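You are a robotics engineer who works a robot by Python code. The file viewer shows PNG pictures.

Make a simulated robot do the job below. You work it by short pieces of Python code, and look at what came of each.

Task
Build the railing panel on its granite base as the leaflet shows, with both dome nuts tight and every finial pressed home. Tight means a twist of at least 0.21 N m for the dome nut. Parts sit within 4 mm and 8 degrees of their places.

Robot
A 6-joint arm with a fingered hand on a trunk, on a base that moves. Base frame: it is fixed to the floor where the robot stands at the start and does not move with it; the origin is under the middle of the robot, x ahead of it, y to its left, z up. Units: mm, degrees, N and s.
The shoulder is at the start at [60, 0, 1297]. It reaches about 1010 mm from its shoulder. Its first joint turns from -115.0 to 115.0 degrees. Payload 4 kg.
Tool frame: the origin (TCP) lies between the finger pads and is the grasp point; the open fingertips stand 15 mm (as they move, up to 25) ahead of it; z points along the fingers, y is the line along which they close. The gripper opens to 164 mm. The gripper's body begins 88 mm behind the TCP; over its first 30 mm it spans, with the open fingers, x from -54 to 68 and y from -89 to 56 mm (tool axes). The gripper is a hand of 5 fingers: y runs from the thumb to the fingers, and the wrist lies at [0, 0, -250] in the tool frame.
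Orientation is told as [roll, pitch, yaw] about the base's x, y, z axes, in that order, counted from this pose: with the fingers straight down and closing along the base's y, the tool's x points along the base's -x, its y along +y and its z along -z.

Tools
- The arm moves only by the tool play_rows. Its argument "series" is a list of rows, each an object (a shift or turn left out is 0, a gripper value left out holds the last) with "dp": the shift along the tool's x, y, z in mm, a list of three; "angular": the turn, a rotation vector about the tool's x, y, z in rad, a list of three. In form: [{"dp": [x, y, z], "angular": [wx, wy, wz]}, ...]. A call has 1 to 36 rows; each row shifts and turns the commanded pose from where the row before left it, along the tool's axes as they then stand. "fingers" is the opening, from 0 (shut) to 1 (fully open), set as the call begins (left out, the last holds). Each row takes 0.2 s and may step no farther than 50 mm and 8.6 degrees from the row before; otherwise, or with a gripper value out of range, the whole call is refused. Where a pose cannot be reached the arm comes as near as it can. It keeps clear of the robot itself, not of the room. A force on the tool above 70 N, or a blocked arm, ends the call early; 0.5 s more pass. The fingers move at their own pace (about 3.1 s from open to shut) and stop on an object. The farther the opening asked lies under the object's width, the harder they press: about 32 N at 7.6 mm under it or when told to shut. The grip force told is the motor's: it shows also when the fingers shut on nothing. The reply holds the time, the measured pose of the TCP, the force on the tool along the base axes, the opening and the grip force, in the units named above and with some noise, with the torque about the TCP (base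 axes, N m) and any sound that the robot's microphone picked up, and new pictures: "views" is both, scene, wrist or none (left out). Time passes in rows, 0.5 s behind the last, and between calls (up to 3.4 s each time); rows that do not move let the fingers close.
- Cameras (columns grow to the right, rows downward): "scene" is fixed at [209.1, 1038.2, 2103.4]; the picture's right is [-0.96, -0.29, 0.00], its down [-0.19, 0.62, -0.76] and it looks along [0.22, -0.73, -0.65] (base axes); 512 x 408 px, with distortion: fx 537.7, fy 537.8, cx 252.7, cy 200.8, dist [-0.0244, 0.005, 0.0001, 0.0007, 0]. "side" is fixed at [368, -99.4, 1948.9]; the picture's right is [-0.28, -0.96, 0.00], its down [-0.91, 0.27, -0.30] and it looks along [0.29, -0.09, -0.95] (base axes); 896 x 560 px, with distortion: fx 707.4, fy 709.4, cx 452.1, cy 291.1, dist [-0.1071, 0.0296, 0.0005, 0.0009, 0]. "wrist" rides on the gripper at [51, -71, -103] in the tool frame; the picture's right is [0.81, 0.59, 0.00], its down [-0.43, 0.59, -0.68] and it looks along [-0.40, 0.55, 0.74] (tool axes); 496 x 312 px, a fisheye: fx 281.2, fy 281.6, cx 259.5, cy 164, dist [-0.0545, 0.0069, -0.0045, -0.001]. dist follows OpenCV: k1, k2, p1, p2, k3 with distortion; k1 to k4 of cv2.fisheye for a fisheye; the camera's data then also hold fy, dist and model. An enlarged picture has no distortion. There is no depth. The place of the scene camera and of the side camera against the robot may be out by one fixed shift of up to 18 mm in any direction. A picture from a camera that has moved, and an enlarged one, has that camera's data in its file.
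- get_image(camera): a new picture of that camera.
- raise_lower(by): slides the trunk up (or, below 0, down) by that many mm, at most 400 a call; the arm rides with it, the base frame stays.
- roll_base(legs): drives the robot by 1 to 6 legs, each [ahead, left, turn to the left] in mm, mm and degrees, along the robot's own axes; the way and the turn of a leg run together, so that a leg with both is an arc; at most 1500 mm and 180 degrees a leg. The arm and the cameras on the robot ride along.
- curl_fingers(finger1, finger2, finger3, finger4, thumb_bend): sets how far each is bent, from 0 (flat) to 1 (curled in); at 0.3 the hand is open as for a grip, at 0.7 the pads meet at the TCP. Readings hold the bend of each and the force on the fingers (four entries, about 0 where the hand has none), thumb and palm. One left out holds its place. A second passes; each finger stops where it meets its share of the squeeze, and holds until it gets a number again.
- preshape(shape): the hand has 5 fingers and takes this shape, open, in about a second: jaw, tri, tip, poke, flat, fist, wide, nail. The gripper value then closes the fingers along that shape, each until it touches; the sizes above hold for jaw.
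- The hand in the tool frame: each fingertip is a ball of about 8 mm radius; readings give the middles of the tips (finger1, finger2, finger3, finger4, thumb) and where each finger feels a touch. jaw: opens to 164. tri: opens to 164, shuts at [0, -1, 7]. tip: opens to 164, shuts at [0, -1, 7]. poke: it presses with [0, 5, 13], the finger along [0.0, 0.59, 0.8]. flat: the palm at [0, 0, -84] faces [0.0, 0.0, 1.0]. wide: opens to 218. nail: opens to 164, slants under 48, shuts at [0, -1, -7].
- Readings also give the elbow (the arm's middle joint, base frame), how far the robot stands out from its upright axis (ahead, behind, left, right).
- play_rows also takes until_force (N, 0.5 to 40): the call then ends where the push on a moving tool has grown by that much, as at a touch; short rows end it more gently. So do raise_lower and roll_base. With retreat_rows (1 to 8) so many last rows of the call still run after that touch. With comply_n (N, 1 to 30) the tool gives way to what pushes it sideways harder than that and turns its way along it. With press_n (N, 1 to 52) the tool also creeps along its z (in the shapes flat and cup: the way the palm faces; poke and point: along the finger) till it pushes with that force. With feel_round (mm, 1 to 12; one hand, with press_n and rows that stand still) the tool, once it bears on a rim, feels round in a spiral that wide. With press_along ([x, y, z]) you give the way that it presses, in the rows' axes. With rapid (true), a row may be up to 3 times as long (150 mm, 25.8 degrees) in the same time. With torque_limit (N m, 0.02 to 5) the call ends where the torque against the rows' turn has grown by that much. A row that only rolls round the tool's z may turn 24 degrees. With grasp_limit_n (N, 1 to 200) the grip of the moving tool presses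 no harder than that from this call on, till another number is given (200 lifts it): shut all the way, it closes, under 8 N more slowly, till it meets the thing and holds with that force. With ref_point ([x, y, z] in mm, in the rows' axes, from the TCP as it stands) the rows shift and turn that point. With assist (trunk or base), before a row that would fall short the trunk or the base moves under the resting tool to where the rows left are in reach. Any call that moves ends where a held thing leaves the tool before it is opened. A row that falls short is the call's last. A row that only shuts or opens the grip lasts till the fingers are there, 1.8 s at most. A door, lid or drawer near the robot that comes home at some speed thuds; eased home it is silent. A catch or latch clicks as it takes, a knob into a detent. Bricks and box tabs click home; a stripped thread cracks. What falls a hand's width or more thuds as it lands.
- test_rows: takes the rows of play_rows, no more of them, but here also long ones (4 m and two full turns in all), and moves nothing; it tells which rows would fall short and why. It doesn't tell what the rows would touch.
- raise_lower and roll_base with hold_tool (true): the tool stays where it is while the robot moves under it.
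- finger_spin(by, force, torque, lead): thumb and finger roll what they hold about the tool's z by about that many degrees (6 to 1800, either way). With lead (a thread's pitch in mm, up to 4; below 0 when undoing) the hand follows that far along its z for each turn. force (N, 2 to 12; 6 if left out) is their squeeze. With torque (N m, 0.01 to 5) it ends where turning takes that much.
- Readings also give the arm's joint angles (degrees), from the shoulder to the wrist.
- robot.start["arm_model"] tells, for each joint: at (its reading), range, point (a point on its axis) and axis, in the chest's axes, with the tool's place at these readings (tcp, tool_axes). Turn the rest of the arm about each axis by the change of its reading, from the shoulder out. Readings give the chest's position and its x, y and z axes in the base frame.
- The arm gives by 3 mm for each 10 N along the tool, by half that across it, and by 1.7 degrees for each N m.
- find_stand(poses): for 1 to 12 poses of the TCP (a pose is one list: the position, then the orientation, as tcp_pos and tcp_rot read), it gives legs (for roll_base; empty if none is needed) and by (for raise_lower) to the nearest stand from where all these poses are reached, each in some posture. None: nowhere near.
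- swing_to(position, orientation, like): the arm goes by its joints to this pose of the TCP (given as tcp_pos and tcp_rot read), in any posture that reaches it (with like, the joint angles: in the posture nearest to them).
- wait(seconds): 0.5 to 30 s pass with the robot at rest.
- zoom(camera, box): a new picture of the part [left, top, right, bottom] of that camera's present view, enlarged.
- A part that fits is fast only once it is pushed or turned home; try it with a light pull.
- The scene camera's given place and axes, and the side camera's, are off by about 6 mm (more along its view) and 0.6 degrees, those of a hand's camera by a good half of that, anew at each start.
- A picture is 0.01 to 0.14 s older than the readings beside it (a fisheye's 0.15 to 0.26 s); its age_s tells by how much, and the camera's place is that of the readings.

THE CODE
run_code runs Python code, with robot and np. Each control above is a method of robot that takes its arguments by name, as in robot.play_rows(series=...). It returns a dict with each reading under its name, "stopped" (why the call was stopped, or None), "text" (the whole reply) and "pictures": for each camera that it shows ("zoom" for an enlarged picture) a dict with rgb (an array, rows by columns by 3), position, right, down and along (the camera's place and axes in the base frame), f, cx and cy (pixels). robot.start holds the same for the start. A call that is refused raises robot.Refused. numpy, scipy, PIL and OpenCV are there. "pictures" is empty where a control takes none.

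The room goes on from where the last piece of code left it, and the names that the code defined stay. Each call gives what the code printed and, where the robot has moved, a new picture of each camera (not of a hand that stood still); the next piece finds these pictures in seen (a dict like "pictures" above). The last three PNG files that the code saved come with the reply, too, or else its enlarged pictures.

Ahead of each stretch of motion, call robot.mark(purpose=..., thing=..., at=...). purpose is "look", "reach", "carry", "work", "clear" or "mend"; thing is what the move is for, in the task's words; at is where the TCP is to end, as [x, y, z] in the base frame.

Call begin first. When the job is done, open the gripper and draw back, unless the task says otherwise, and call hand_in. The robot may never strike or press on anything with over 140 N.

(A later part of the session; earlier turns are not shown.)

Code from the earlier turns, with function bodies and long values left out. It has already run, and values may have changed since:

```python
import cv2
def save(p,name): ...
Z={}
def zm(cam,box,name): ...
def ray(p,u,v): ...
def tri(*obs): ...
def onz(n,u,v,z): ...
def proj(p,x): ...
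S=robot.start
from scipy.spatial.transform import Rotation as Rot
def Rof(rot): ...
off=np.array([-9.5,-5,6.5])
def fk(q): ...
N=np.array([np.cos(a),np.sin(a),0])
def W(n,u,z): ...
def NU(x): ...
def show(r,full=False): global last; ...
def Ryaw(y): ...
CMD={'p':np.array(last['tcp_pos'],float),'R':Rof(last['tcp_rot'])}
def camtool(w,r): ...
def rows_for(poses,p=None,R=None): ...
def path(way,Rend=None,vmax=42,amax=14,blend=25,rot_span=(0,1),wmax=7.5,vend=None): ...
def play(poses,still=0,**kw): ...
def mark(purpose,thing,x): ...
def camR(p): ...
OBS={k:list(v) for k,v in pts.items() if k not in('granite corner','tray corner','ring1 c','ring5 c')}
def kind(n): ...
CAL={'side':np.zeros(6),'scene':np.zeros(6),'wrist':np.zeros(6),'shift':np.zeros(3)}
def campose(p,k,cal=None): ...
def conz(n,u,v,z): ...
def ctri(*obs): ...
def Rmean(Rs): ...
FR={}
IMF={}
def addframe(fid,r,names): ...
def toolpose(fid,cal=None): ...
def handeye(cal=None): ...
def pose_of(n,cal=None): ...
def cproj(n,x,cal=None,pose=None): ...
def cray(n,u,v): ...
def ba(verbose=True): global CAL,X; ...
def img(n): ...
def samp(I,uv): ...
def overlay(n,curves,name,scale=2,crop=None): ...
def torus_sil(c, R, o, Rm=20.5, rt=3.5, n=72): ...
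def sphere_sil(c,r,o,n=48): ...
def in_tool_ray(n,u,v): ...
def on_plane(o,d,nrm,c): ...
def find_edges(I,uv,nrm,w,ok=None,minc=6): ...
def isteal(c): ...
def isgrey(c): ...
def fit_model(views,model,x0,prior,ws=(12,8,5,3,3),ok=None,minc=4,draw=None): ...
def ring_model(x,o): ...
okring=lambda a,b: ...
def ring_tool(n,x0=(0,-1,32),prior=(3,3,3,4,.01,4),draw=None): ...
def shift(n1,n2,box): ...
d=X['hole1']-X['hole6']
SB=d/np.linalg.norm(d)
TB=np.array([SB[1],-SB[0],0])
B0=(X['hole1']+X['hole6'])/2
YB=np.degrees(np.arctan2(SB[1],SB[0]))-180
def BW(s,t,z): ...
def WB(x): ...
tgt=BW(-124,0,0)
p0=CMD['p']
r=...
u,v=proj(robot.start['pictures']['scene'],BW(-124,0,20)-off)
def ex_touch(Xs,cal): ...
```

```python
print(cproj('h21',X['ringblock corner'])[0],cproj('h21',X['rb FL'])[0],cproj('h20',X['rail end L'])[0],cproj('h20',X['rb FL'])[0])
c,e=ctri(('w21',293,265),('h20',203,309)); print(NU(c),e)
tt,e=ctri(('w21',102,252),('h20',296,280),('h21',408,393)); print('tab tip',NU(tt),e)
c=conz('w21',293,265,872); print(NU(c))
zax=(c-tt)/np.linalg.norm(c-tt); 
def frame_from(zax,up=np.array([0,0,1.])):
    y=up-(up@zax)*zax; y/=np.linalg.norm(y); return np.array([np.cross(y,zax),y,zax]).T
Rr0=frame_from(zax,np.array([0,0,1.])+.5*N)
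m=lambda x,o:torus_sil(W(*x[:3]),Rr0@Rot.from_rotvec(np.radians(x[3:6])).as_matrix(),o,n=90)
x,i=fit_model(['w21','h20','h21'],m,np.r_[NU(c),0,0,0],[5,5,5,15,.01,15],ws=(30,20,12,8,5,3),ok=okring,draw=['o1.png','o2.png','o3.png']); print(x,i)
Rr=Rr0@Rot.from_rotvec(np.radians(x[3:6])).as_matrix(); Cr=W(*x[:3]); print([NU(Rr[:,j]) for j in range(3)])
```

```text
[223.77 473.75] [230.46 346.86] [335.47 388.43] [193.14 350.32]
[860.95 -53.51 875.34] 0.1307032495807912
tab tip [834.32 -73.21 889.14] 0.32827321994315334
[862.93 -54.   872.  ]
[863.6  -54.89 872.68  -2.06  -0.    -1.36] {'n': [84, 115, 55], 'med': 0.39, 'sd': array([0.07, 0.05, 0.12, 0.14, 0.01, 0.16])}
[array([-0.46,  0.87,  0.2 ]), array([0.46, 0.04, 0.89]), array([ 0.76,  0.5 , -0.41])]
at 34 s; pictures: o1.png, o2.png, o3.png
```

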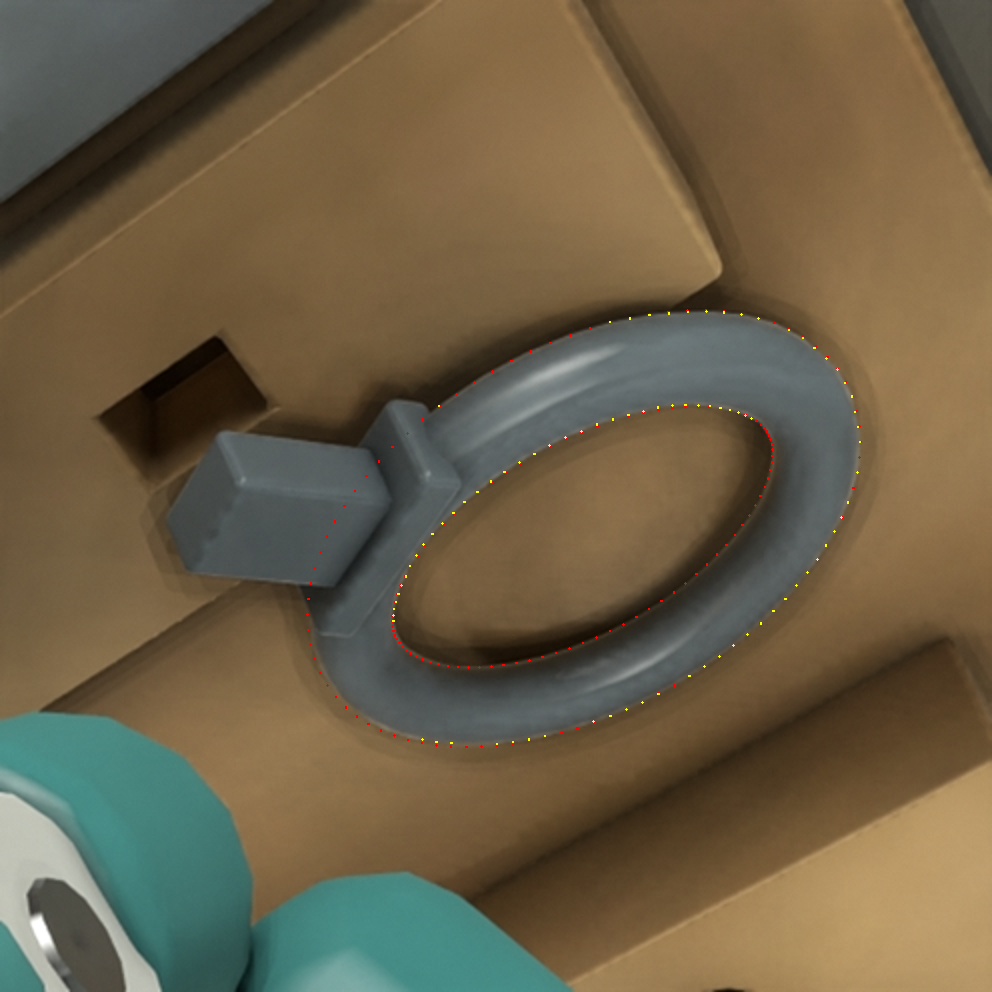

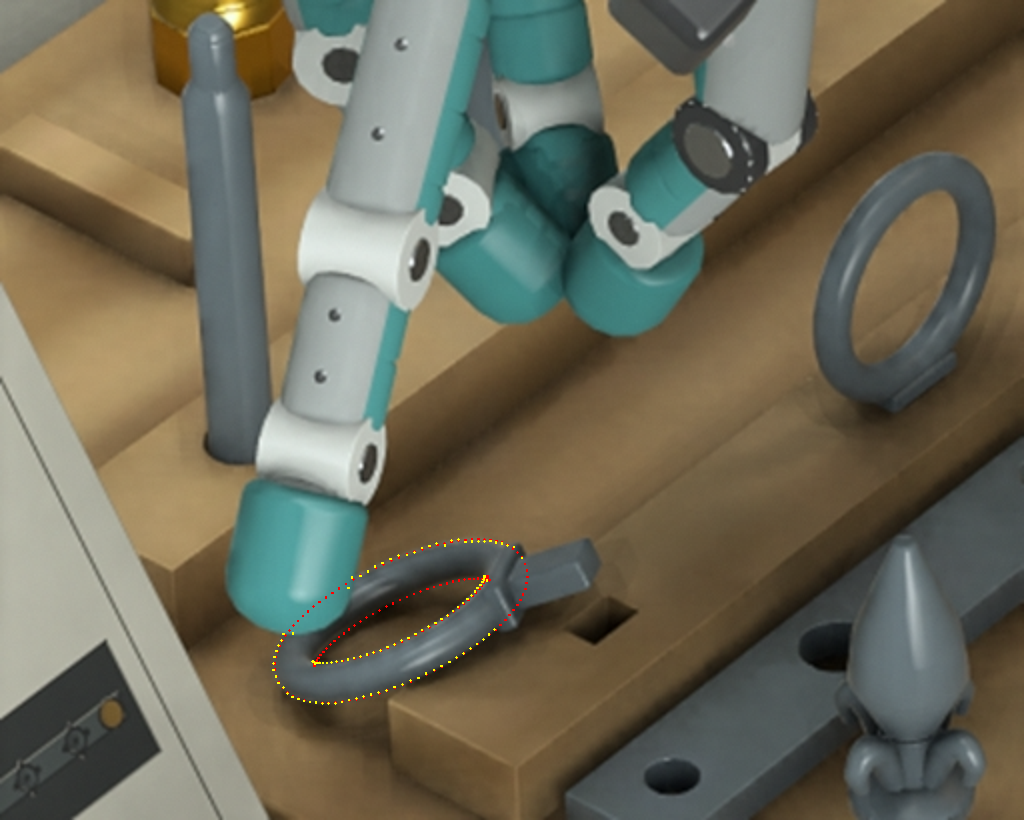

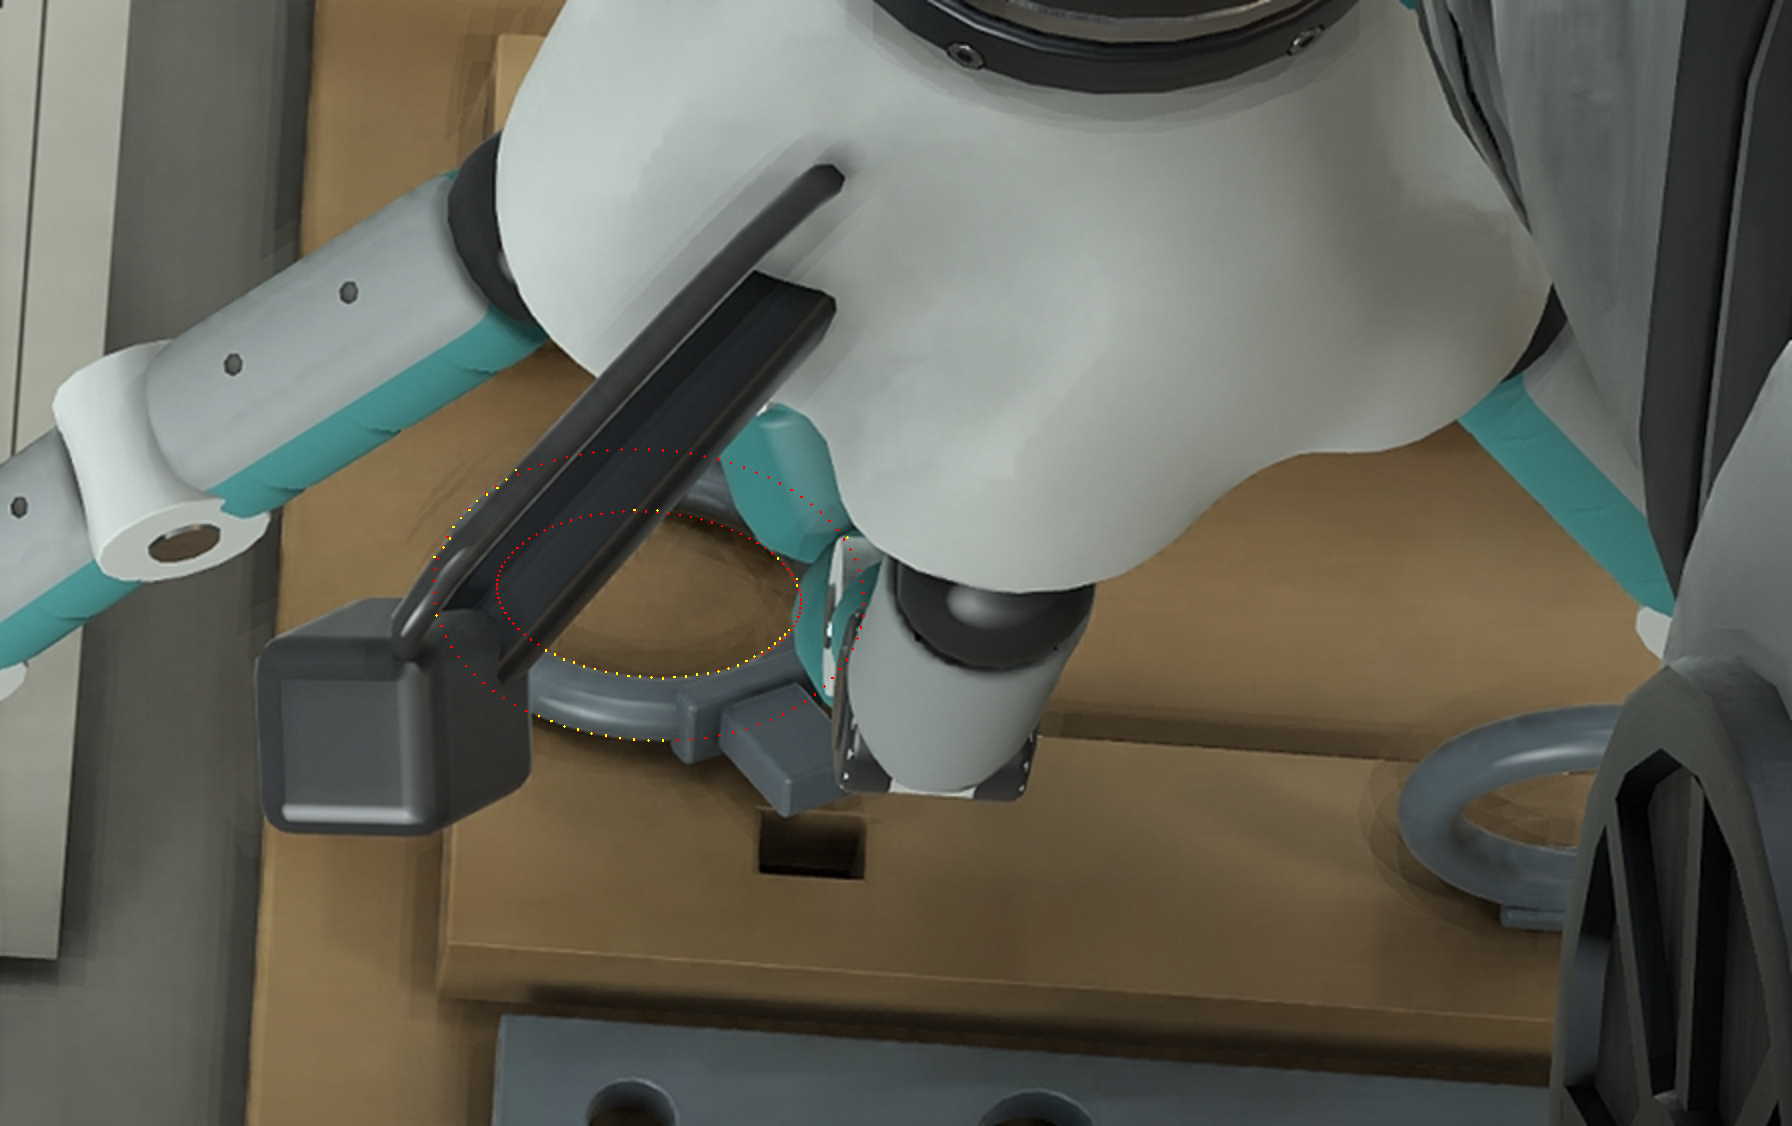

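```python
d=X['hole1']-X['hole6']; d[2]=0; SB=d/np.linalg.norm(d); TB=np.array([SB[1],-SB[0],0]); B0=(X['hole1']+X['hole6'])/2
YB=np.degrees(np.arctan2(SB[1],SB[0]))-180
RING=[X['ring1 c']+(X['ring5 c']-X['ring1 c'])*k/4 for k in range(5)]
def ring_grip(k): return RING[k]+W(1.5,-.8,16.5)
g=ring_grip(1); mark('reach','second ring',g)
r=play(path([g+[0,0,48],g],amax=10,vend=6,blend=30),fingers=0.16,views='wrist'); print(r['fingertips'])
zm('wrist',[190,20,370,200],'w22'); addframe('f14',last,['w22']); ring_tool('w22',(0,-1,16.5),draw='o1.png')
```

```text
t 36.2 stop None | nuz [ 834.02 -162.55  918.1 ] rot [0.2, -0.2, -110.8] F [-0.11  0.28  0.4 ] M [-0.01, 0.01, 0.0] w 25.8 grip 0.1 [0.0, 0.1, 0.0, 0.0, 0.1, 0.0]
    ["joints allow a turn about the tool's z of: [170.0, -170.0]"]
    cmd [ 834.61 -160.06  915.53] meas-cmd [-0.59 -2.49  2.57]
[[112.6, -35.9, -11.0], [11.3, 16.3, 6.4], [-12.2, 16.5, 6.3], [-112.6, -35.6, -10.2], [-0.6, -20.9, 6.7]]
f14 [ 831.98 -161.    917.93] [ 834.02 -162.55  918.1 ] [   0.08   -0.04 -110.83] [0.2, -0.2, -110.8]
w22 ring in tool [ 1.96  0.92 20.92  0.4  -0.    0.12] {'n': [97], 'med': 0.33, 'sd': array([0.18, 0.3 , 0.49, 0.19, 0.01, 0.27])}
at 36 s; pictures: scene, wrist, side, w22.png, o1.png
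```

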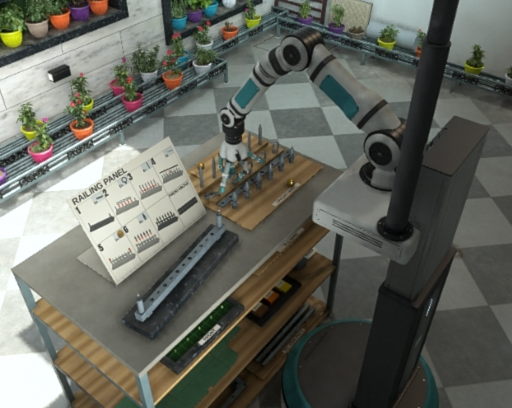

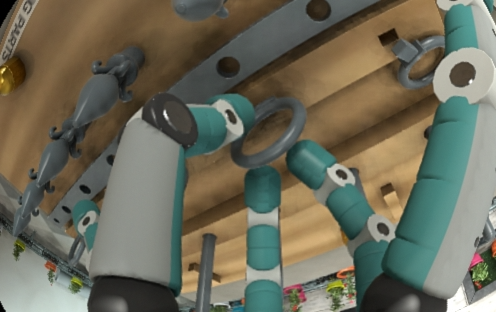

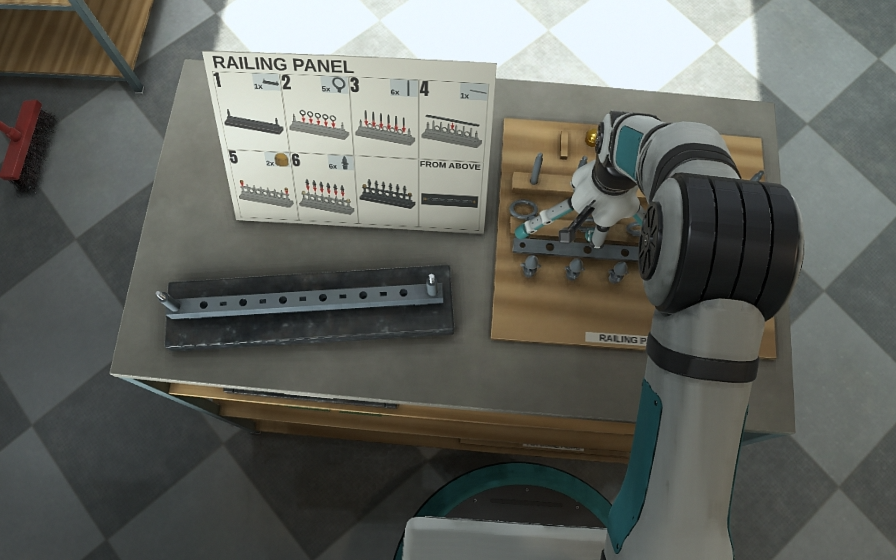

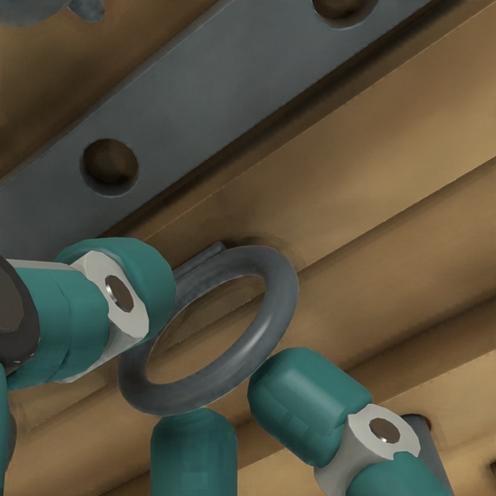

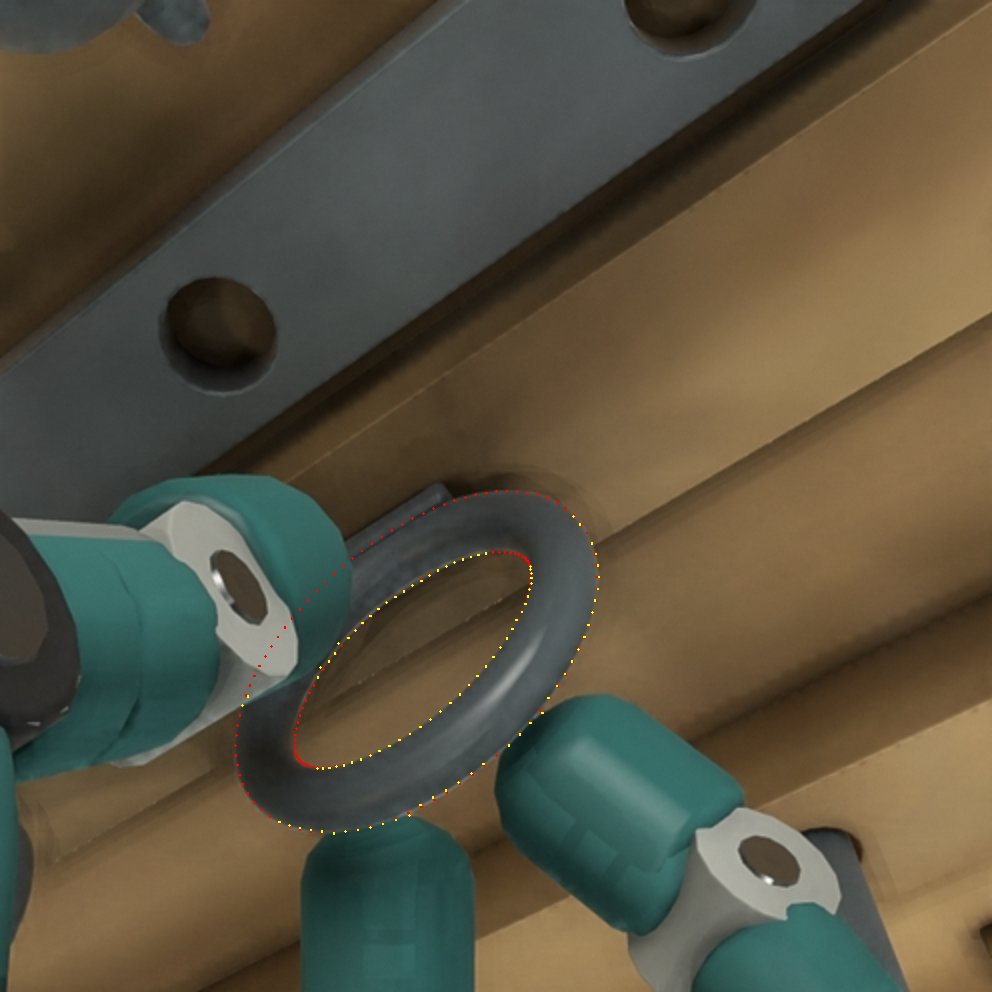

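```python
CMD['p']=W(832.7,-161.6,918.6)
g=CMD['p']+CMD['R']@np.array([2,1.5,4.5])
r=play(path([g],amax=4),still=4,fingers=0.0,grasp_limit_n=5); print(r['fingertips'])
mark('carry','second ring',BW(-124,0,42))
r=play(path([g+[0,0,28]],amax=3,vmax=6),views='wrist'); print(r['fingertips'])
zm('wrist',[190,20,370,200],'w23'); addframe('f15',last,['w23']); ring_tool('w23',(0,-1,19),prior=(3,3,3,8,.01,8),draw='o1.png')
zm('scene',[205,155,255,195],'h23')
```

```text
t 37.9 stop None | nuz [ 833.88 -157.9   912.1 ] rot [0.3, -0.2, -110.8] F [-0.14  0.37  0.1 ] M [-0.01, -0.02, 0.02] w 0.1 grip 5.1 [0.0, 0.1, 0.1, 0.1, 0.0, 0.0]
    ['mean force: [0.21, -0.13, -0.14]', "joints allow a turn about the tool's z of: [170.0, -170.0]"]
    cmd [ 834.21 -159.6   914.1 ] meas-cmd [-0.33  1.7  -2.  ]
[[110.2, -36.3, -8.5], [5.9, 6.2, 8.0], [-6.8, 7.2, 9.0], [-108.0, -34.7, -7.4], [0.0, -3.4, 6.8]]
t 39.6 stop None | nuz [ 835.03 -157.58  938.9 ] rot [0.3, -0.2, -110.8] F [ 0.53 -0.55 -0.2 ] M [0.0, 0.0, 0.01] w 0.1 grip 5.2 [0.1, 0.0, 0.1, 0.1, 0.0, 0.1]
    ["joints allow a turn about the tool's z of: [170.0, -170.0]"]
    cmd [ 834.21 -159.6   942.1 ] meas-cmd [ 0.83  2.03 -3.2 ]
[[92.6, -30.1, 2.9], [6.2, 7.6, 8.5], [-6.8, 7.2, 9.0], [-101.8, -32.2, -2.3], [0.6, -3.1, 7.0]]
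f15 [ 835.04 -156.84  940.9 ] [ 835.03 -157.58  938.9 ] [   0.13   -0.05 -110.86] [0.3, -0.2, -110.8]
w23 ring in tool [-0.84  0.91 14.91  7.47  0.    0.32] {'n': [79], 'med': 0.31, 'sd': array([0.19, 0.47, 0.7 , 0.34, 0.01, 0.41])}
at 40 s; pictures: scene, wrist, side, w23.png, o1.png, h23.png
```

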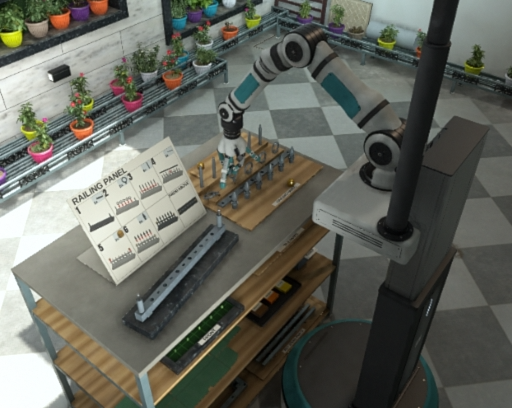

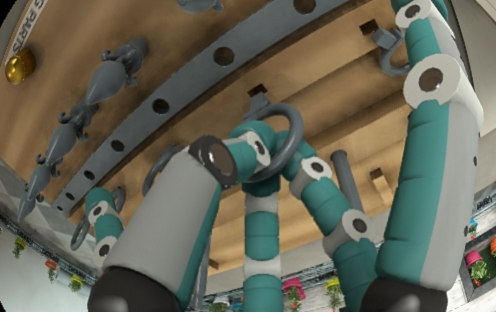

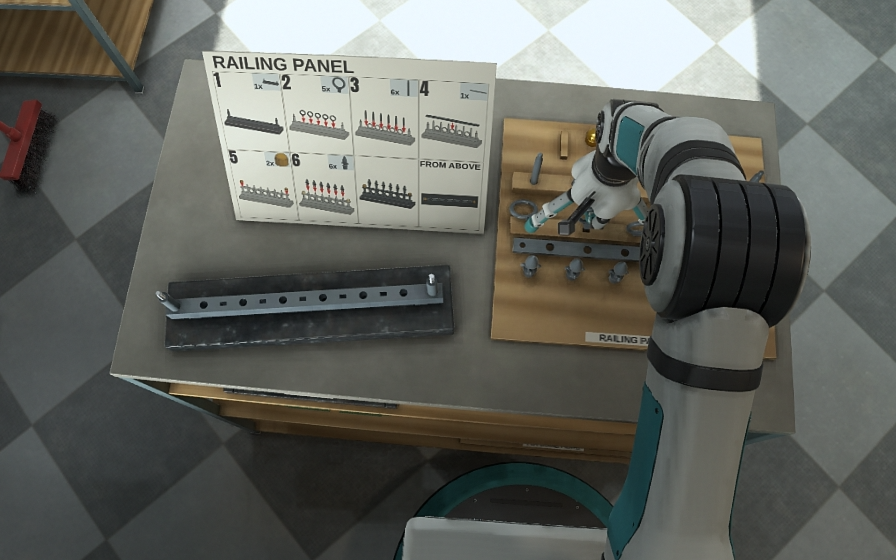

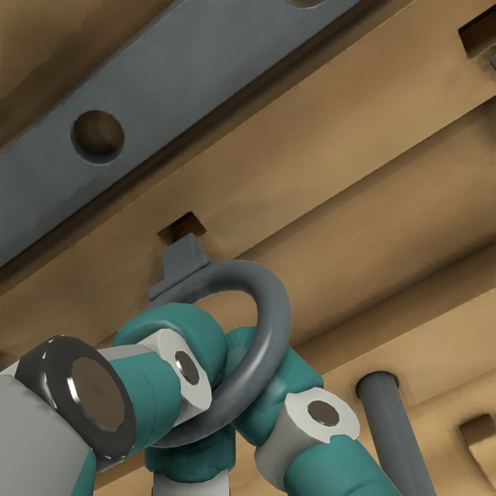

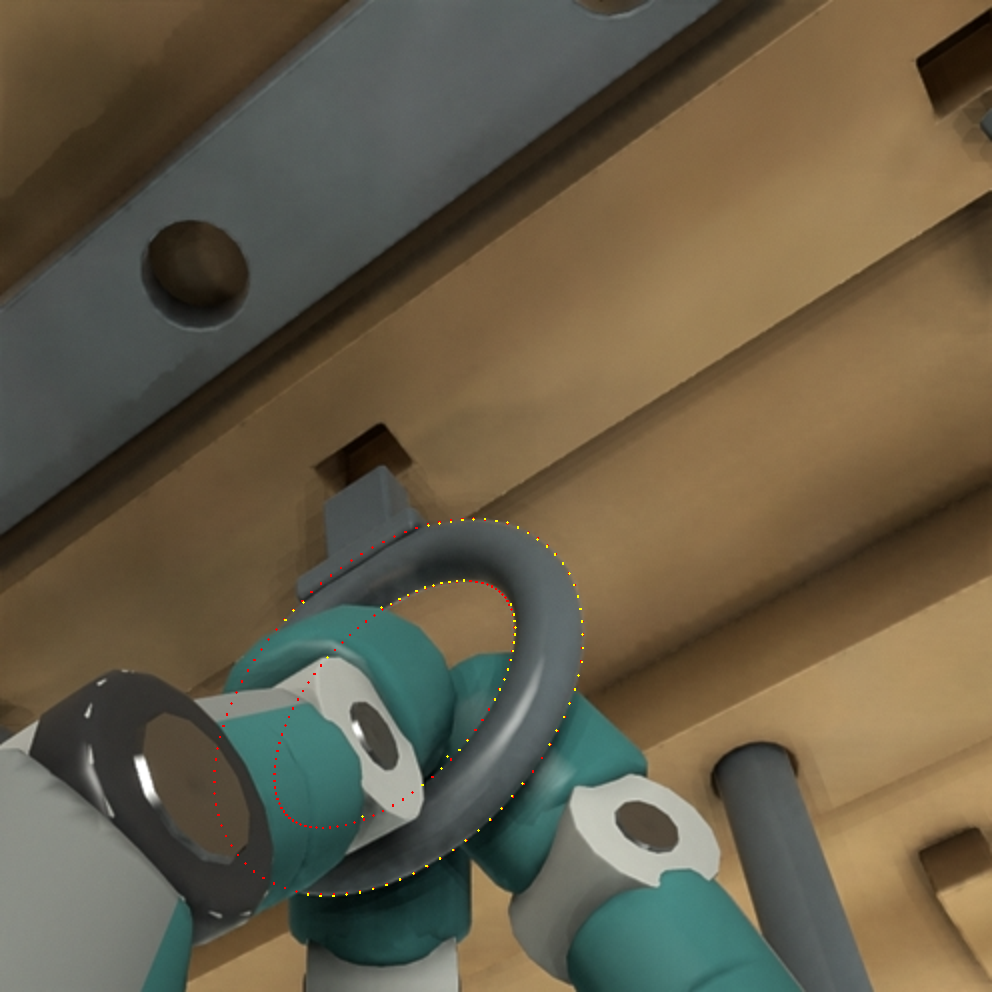

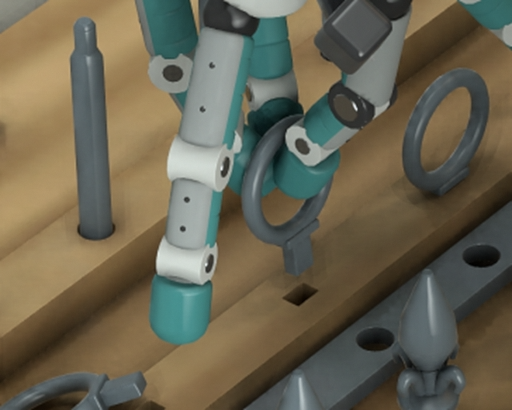

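```python
CMD['p']=CMD['p']+W(.5,1.5,-2)
tgt=BW(-124+.8,4,62)
mark('carry','second ring',BW(-124,1,38))
p0=CMD['p']
r=play(path([p0+[0,0,65],W(790,40,1022),tgt+[0,0,38],tgt],Ryaw(YB),vmax=32,amax=7,vend=4,blend=[45,60,25],rot_span=(.15,.85)),still=1,views='wrist'); print(r['fingertips'])
zm('wrist',[190,20,370,200],'w24'); zm('wrist',[130,0,400,160],'w25'); addframe('f16',last,['w24','w25'])
def zscene(x,name,w=70,h=56):
    p=S['pictures']['scene']; o,R=campose(p,'scene'); q=(np.array(x)-o)@R; a=q[:2]/q[2]; rr=a@a; a=a*(1-.0244*rr); u,v=p['cx']+p['f']*a[0],p['cy']+p['f']*a[1]
    return zm('scene',[int(u-w/2),int(v-h/2),int(u+w/2),int(v+h/2)],name)
zscene(BW(-124,0,15),'h24')
ring_tool('w24',(-.8,1,15),prior=(3,3,3,8,.01,8))
```

```text
t 44.3 stop None | nuz [691.55 158.23 977.1 ] rot [0.0, -0.2, -103.0] F [-0.56 -0.21  0.  ] M [-0.04, 0.05, -0.02] w 0.1 grip 5.0 [0.0, 0.1, 0.0, 0.1, 0.0, 0.1]
    ["joints allow a turn about the tool's z of: [140.0, -200.0]"]
    cmd [691.   158.36 978.71] meas-cmd [ 0.54 -0.13 -1.61]
[[92.6, -30.1, 2.9], [6.2, 7.6, 8.5], [-6.8, 7.2, 9.0], [-101.8, -32.2, -2.3], [0.6, -3.1, 7.0]]
f16 [692.93 158.43 978.36] [691.55 158.23 977.1 ] [   0.19   -0.36 -103.04] [0.0, -0.2, -103.0]
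w24 ring in tool [-0.21 -1.51 12.04  7.42  0.   -2.37] {'n': [76], 'med': 0.55, 'sd': array([0.19, 0.28, 0.44, 0.38, 0.01, 0.44])}
at 44 s; pictures: scene, wrist, side, w24.png, w25.png, h24.png
```

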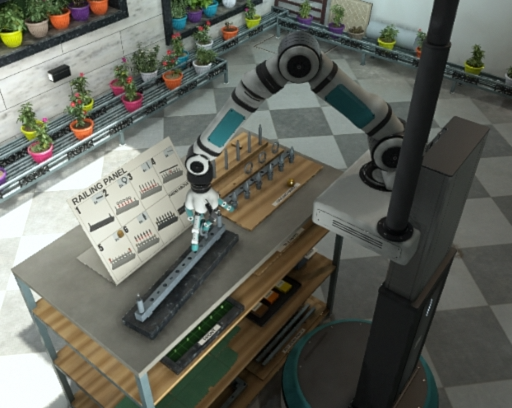

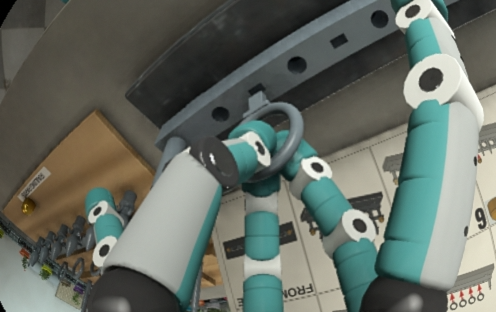

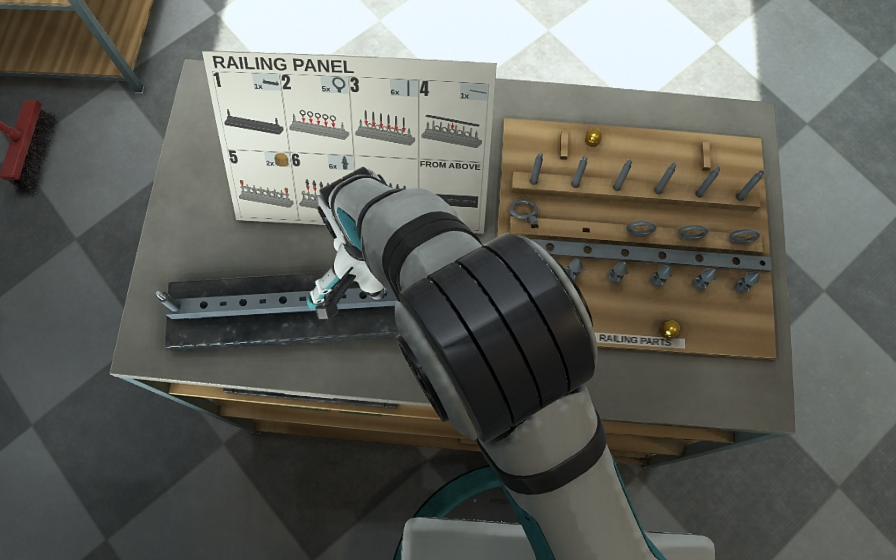

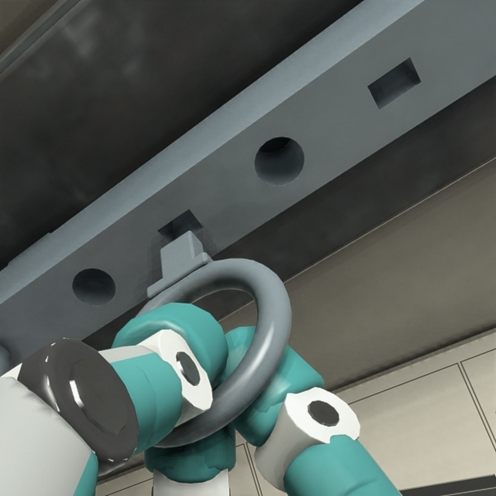

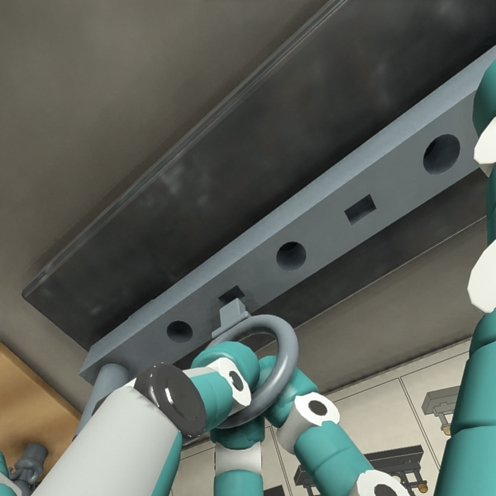

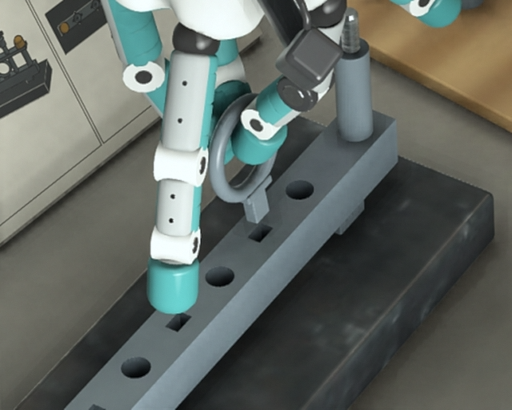

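```python
def inring(uv,y):
    o,d=cray('w21',uv[0]/2-.25,uv[1]/2-.25); o=Rr.T@(o-Cr); d=Rr.T@d; return o+d*(y-o[1])/d[1]
for uv,y in (((240,483),3),((186,570),3),((390,500),3),((335,585),3),((222,432),-3),((168,520),-3),((460,485),4),((350,637),4),((430,480),4),((318,633),4)): print(uv,inring(uv,y))
def circ(c,r,n=28,inward=False):
    a=np.linspace(0,2*np.pi,n,endpoint=False); v=np.outer(np.cos(a),SB)+np.outer(np.sin(a),TB); return c+r*v,v
def seg(a,b,nrm,n=6,m=.15):
    t=np.linspace(m,1-m,n)[:,None]; return a+(b-a)*t,np.tile(nrm,(n,1))
def cat(L): return np.concatenate([a for a,b in L]),np.concatenate([b for a,b in L])
BD=dict(r=6.3,sl=10.6,sw=6.6,w=24.)
def base_pts(holes=(-155,-93,-31,31,93,155),slots=(-124,-62,0,62,124),edge=(-190,190),bd=None):
    bd=bd or BD; L=[circ(BW(s,0,0),bd['r']) for s in holes]; a,b=bd['sl']/2,bd['sw']/2
    for s in slots:
        L+=[seg(BW(s-a,k*b,0),BW(s+a,k*b,0),k*TB) for k in (1,-1)]+[seg(BW(s+k*a,-b,0),BW(s+k*a,b,0),k*SB,4,.2) for k in (1,-1)]
    if edge: L+=[seg(BW(edge[0],k*bd['w']/2,0),BW(edge[1],k*bd['w']/2,0),k*TB,40,0) for k in (1,-1)]
    return cat(L)
def m(x,o):
    Pm,Nm=base_pts(bd=dict(r=x[4],sl=x[5],sw=x[6],w=x[7])); q=Pm-B0
    return B0+q@Rot.from_rotvec([0,0,np.radians(x[3])]).as_matrix().T+x[0]*SB+x[1]*TB+[0,0,x[2]],Nm
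x,i=fit_model(['b1','b2','b3','s5','s6','s7'],m,[0,0,0,0,6.3,10.6,6.6,24],[2,2,2,.5,.5,.5,.5,1],ws=(6,4,3,3),draw=['o1.png','o2.png']); print(x,i)
```

```text
(240, 483) [  5.28   3.   -38.32]
(186, 570) [ -3.94   3.   -38.18]
(390, 500) [  5.32   3.   -24.61]
(335, 585) [ -4.06   3.   -24.16]
(222, 432) [  4.53  -3.   -37.22]
(168, 520) [ -4.79  -3.   -37.18]
(460, 485) [  8.52   4.   -20.41]
(350, 637) [ -8.66   4.   -20.32]
(430, 480) [  8.65   4.   -23.37]
(318, 633) [ -8.5    4.   -23.59]
[ 0.11  0.    0.31 -0.    6.21 10.54  6.54 23.98] {'n': [162, 168, 220, 187, 148, 304], 'med': 0.35, 'sd': array([0.02, 0.03, 0.07, 0.01, 0.02, 0.07, 0.08, 0.05])}
at 44 s; pictures: o1.png, o2.png
```

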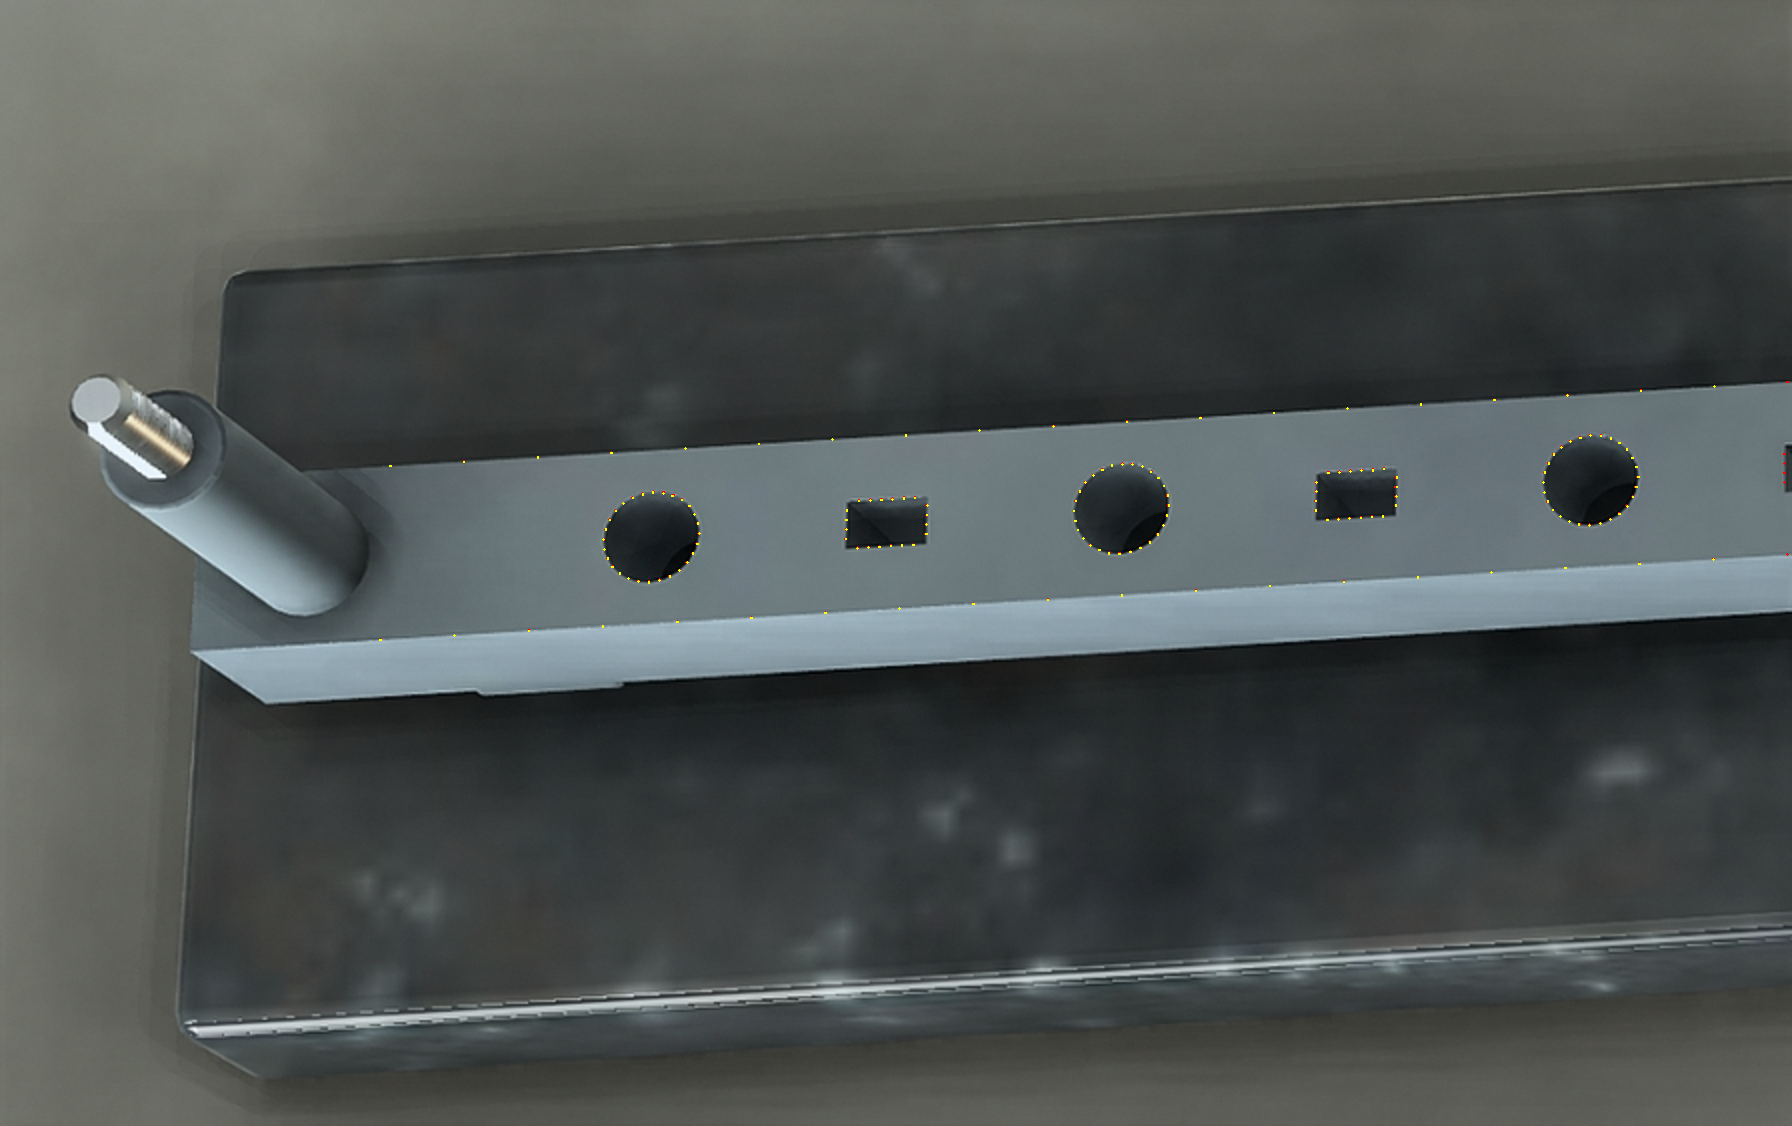

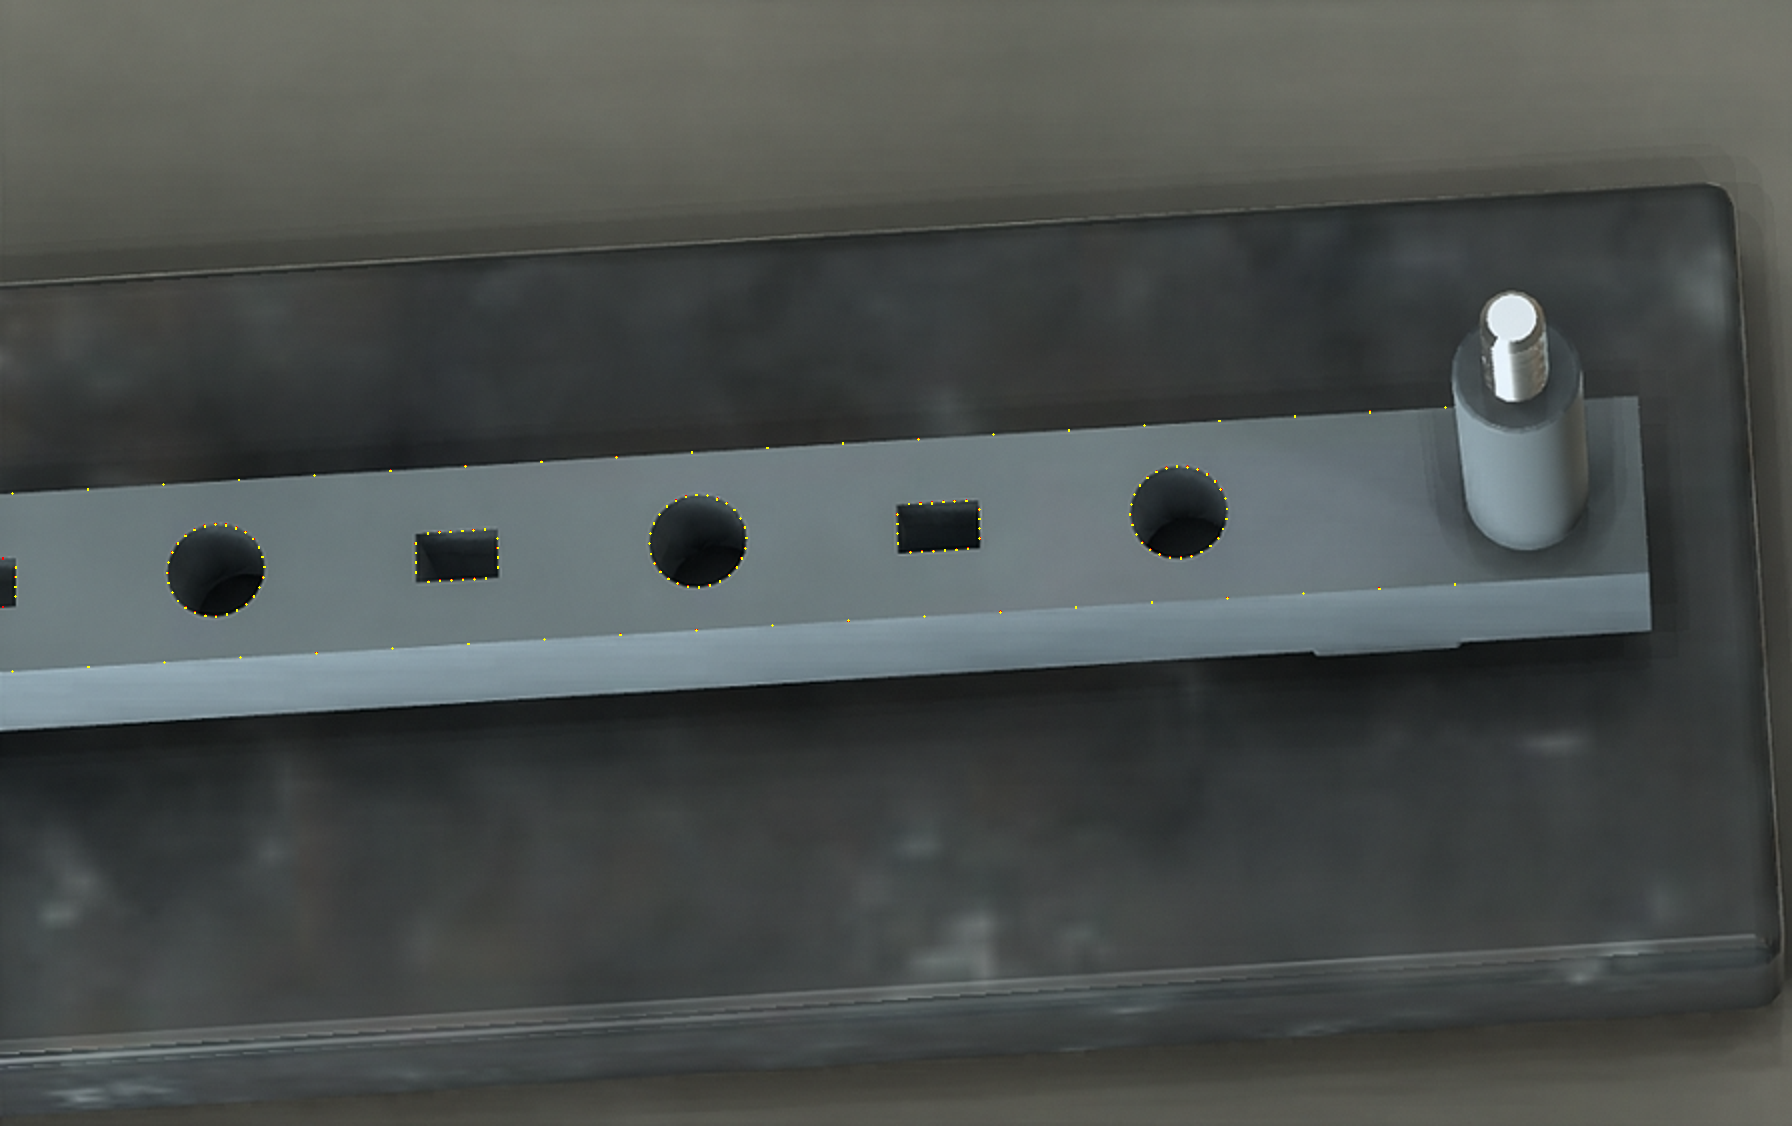

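```python
B0=B0+.11*SB+[0,0,.3]; BD=dict(r=6.25,sl=10.55,sw=6.55,w=24.)
RB=np.array([SB,-TB,[0,0,1.]]).T
def pnp(fid,names,model_pts,ws=(14,9,5,3,2),draw=None,prior=(3,3,3,.15,.15,.15),ok=None):
    F=FR[fid]; hp,hR=handeye()
    def ps(x):
        p=F['p']+x[:3]; R=Rot.from_rotvec(np.radians(x[3:])).as_matrix()@F['R']; return p+R@hp,R@hR
    x,i=fit_model([(n,ps) for n in names],lambda x,o:model_pts,CAL.get(fid,np.zeros(6)),prior,ws=ws,draw=draw,ok=ok or (lambda a,b:~isteal(a)&~isteal(b)))
    CAL[fid]=x; print(fid,'pnp d',NU(x[:3]),x[3:],i['n'],i['med'],i['sd'][:3]); return toolpose(fid)
ADJ={}
def align_fixed(n,model_pts,ws=(5,3,2)):
    o,R=campose(Z[n],kind(n)); ps=lambda x:(o+R@np.array([x[0],x[1],0]),R)
    x,i=fit_model([(n,ps)],lambda x,o:model_pts,[0,0],[2,2],ws=ws,ok=lambda a,b:~isteal(a)&~isteal(b)); ADJ[n]=ps(x); print(n,'shift',x,i['n'],i['med'])
_pose_of=pose_of
def pose_of(n,cal=None): return ADJ[n] if n in ADJ else _pose_of(n,cal)
def box_sil(c,R,o,a,b,z0,z1,n=6):
    """visible outline of a box's lower part: side edges and bottom edges that form the silhouette"""
    ol=R.T@(o-c); L=[]
    vis={('x',1):ol[0]>a,('x',-1):ol[0]<-a,('y',1):ol[1]>b,('y',-1):ol[1]<-b}
    for sx in (1,-1):
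        for sy in (1,-1):
            if vis[('x',sx)]!=vis[('y',sy)]:
                q=np.array([sx*(a-.15),sy*(b-.15),0]); nn=np.cross([0,0,1],ol-q); nn/=np.linalg.norm(nn); nn*=np.sign(nn@q)
                L.append(seg(q+[0,0,z0],q+[0,0,z1],nn,n,.1))
    for s_ in (1,-1):
        if vis[('y',s_)]: L.append(seg(np.array([-a,s_*(b-.15),z0+.15]),np.array([a,s_*(b-.15),z0+.15]),np.array([0,0,-1.]),n,.12))
        if vis[('x',s_)]: L.append(seg(np.array([s_*(a-.15),-b,z0+.15]),np.array([s_*(a-.15),b,z0+.15]),np.array([0,0,-1.]),4,.2))
    Pm,Nm=cat(L); return c+Pm@R.T,Nm@R.T
def ring_full(c,R,o,rep=3): return cat([torus_sil(c,R,o,n=90)]+[box_sil(c,R,o,5,3,-38,-30)]*rep)
def ring_on_base(views,x0,draw=None,ws=(8,5,3,2),prior=(3,3,3,5,5,5)):
    def m(x,o): return ring_full(BW(*x[:3]),RB@Rot.from_rotvec(np.radians(x[3:6])).as_matrix(),o)
    x,i=fit_model(views,m,x0,prior,ws=ws,ok=lambda a,b:isgrey(a),draw=draw)
    R=RB@Rot.from_rotvec(np.radians(x[3:6])).as_matrix(); tip=WB(BW(*x[:3])-38*R[:,2]); print('ring',x,i['n'],i['med'],'tab tip',tip); return x,tip
BP=base_pts(edge=(-185,185))
p,R=pnp('f16',['w24','w25'],BP,draw=['o1.png']); print('tool in B',WB(p),'cmd',WB(CMD['p']))
align_fixed('h24',BP)
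c=WB(p+R@np.array([-.8,.9,14.9]))
x,tip=ring_on_base(['w24','h24'],np.r_[c,7.5,0,0],draw=['o2.png','o3.png'])
print('ring in tool',R.T@(BW(*x[:3])-p))
```

```text
f16 pnp d [-1.39 -0.1   1.7 ] [ 0.13 -0.61 -0.  ] [120, 156] 0.14 [0.59 0.25 0.14]
tool in B [-123.42    3.83   62.42] cmd [-123.31    4.     61.7 ]
h24 shift [0.28 0.12] [160] 0.14
ring [-124.08    4.86   47.67    7.06   -0.62    0.54] [164, 193] 0.49 tab tip [-123.7     0.19    9.96]
ring in tool [-0.66  0.86 14.76]
at 44 s; pictures: o1.png, o2.png, o3.png
```

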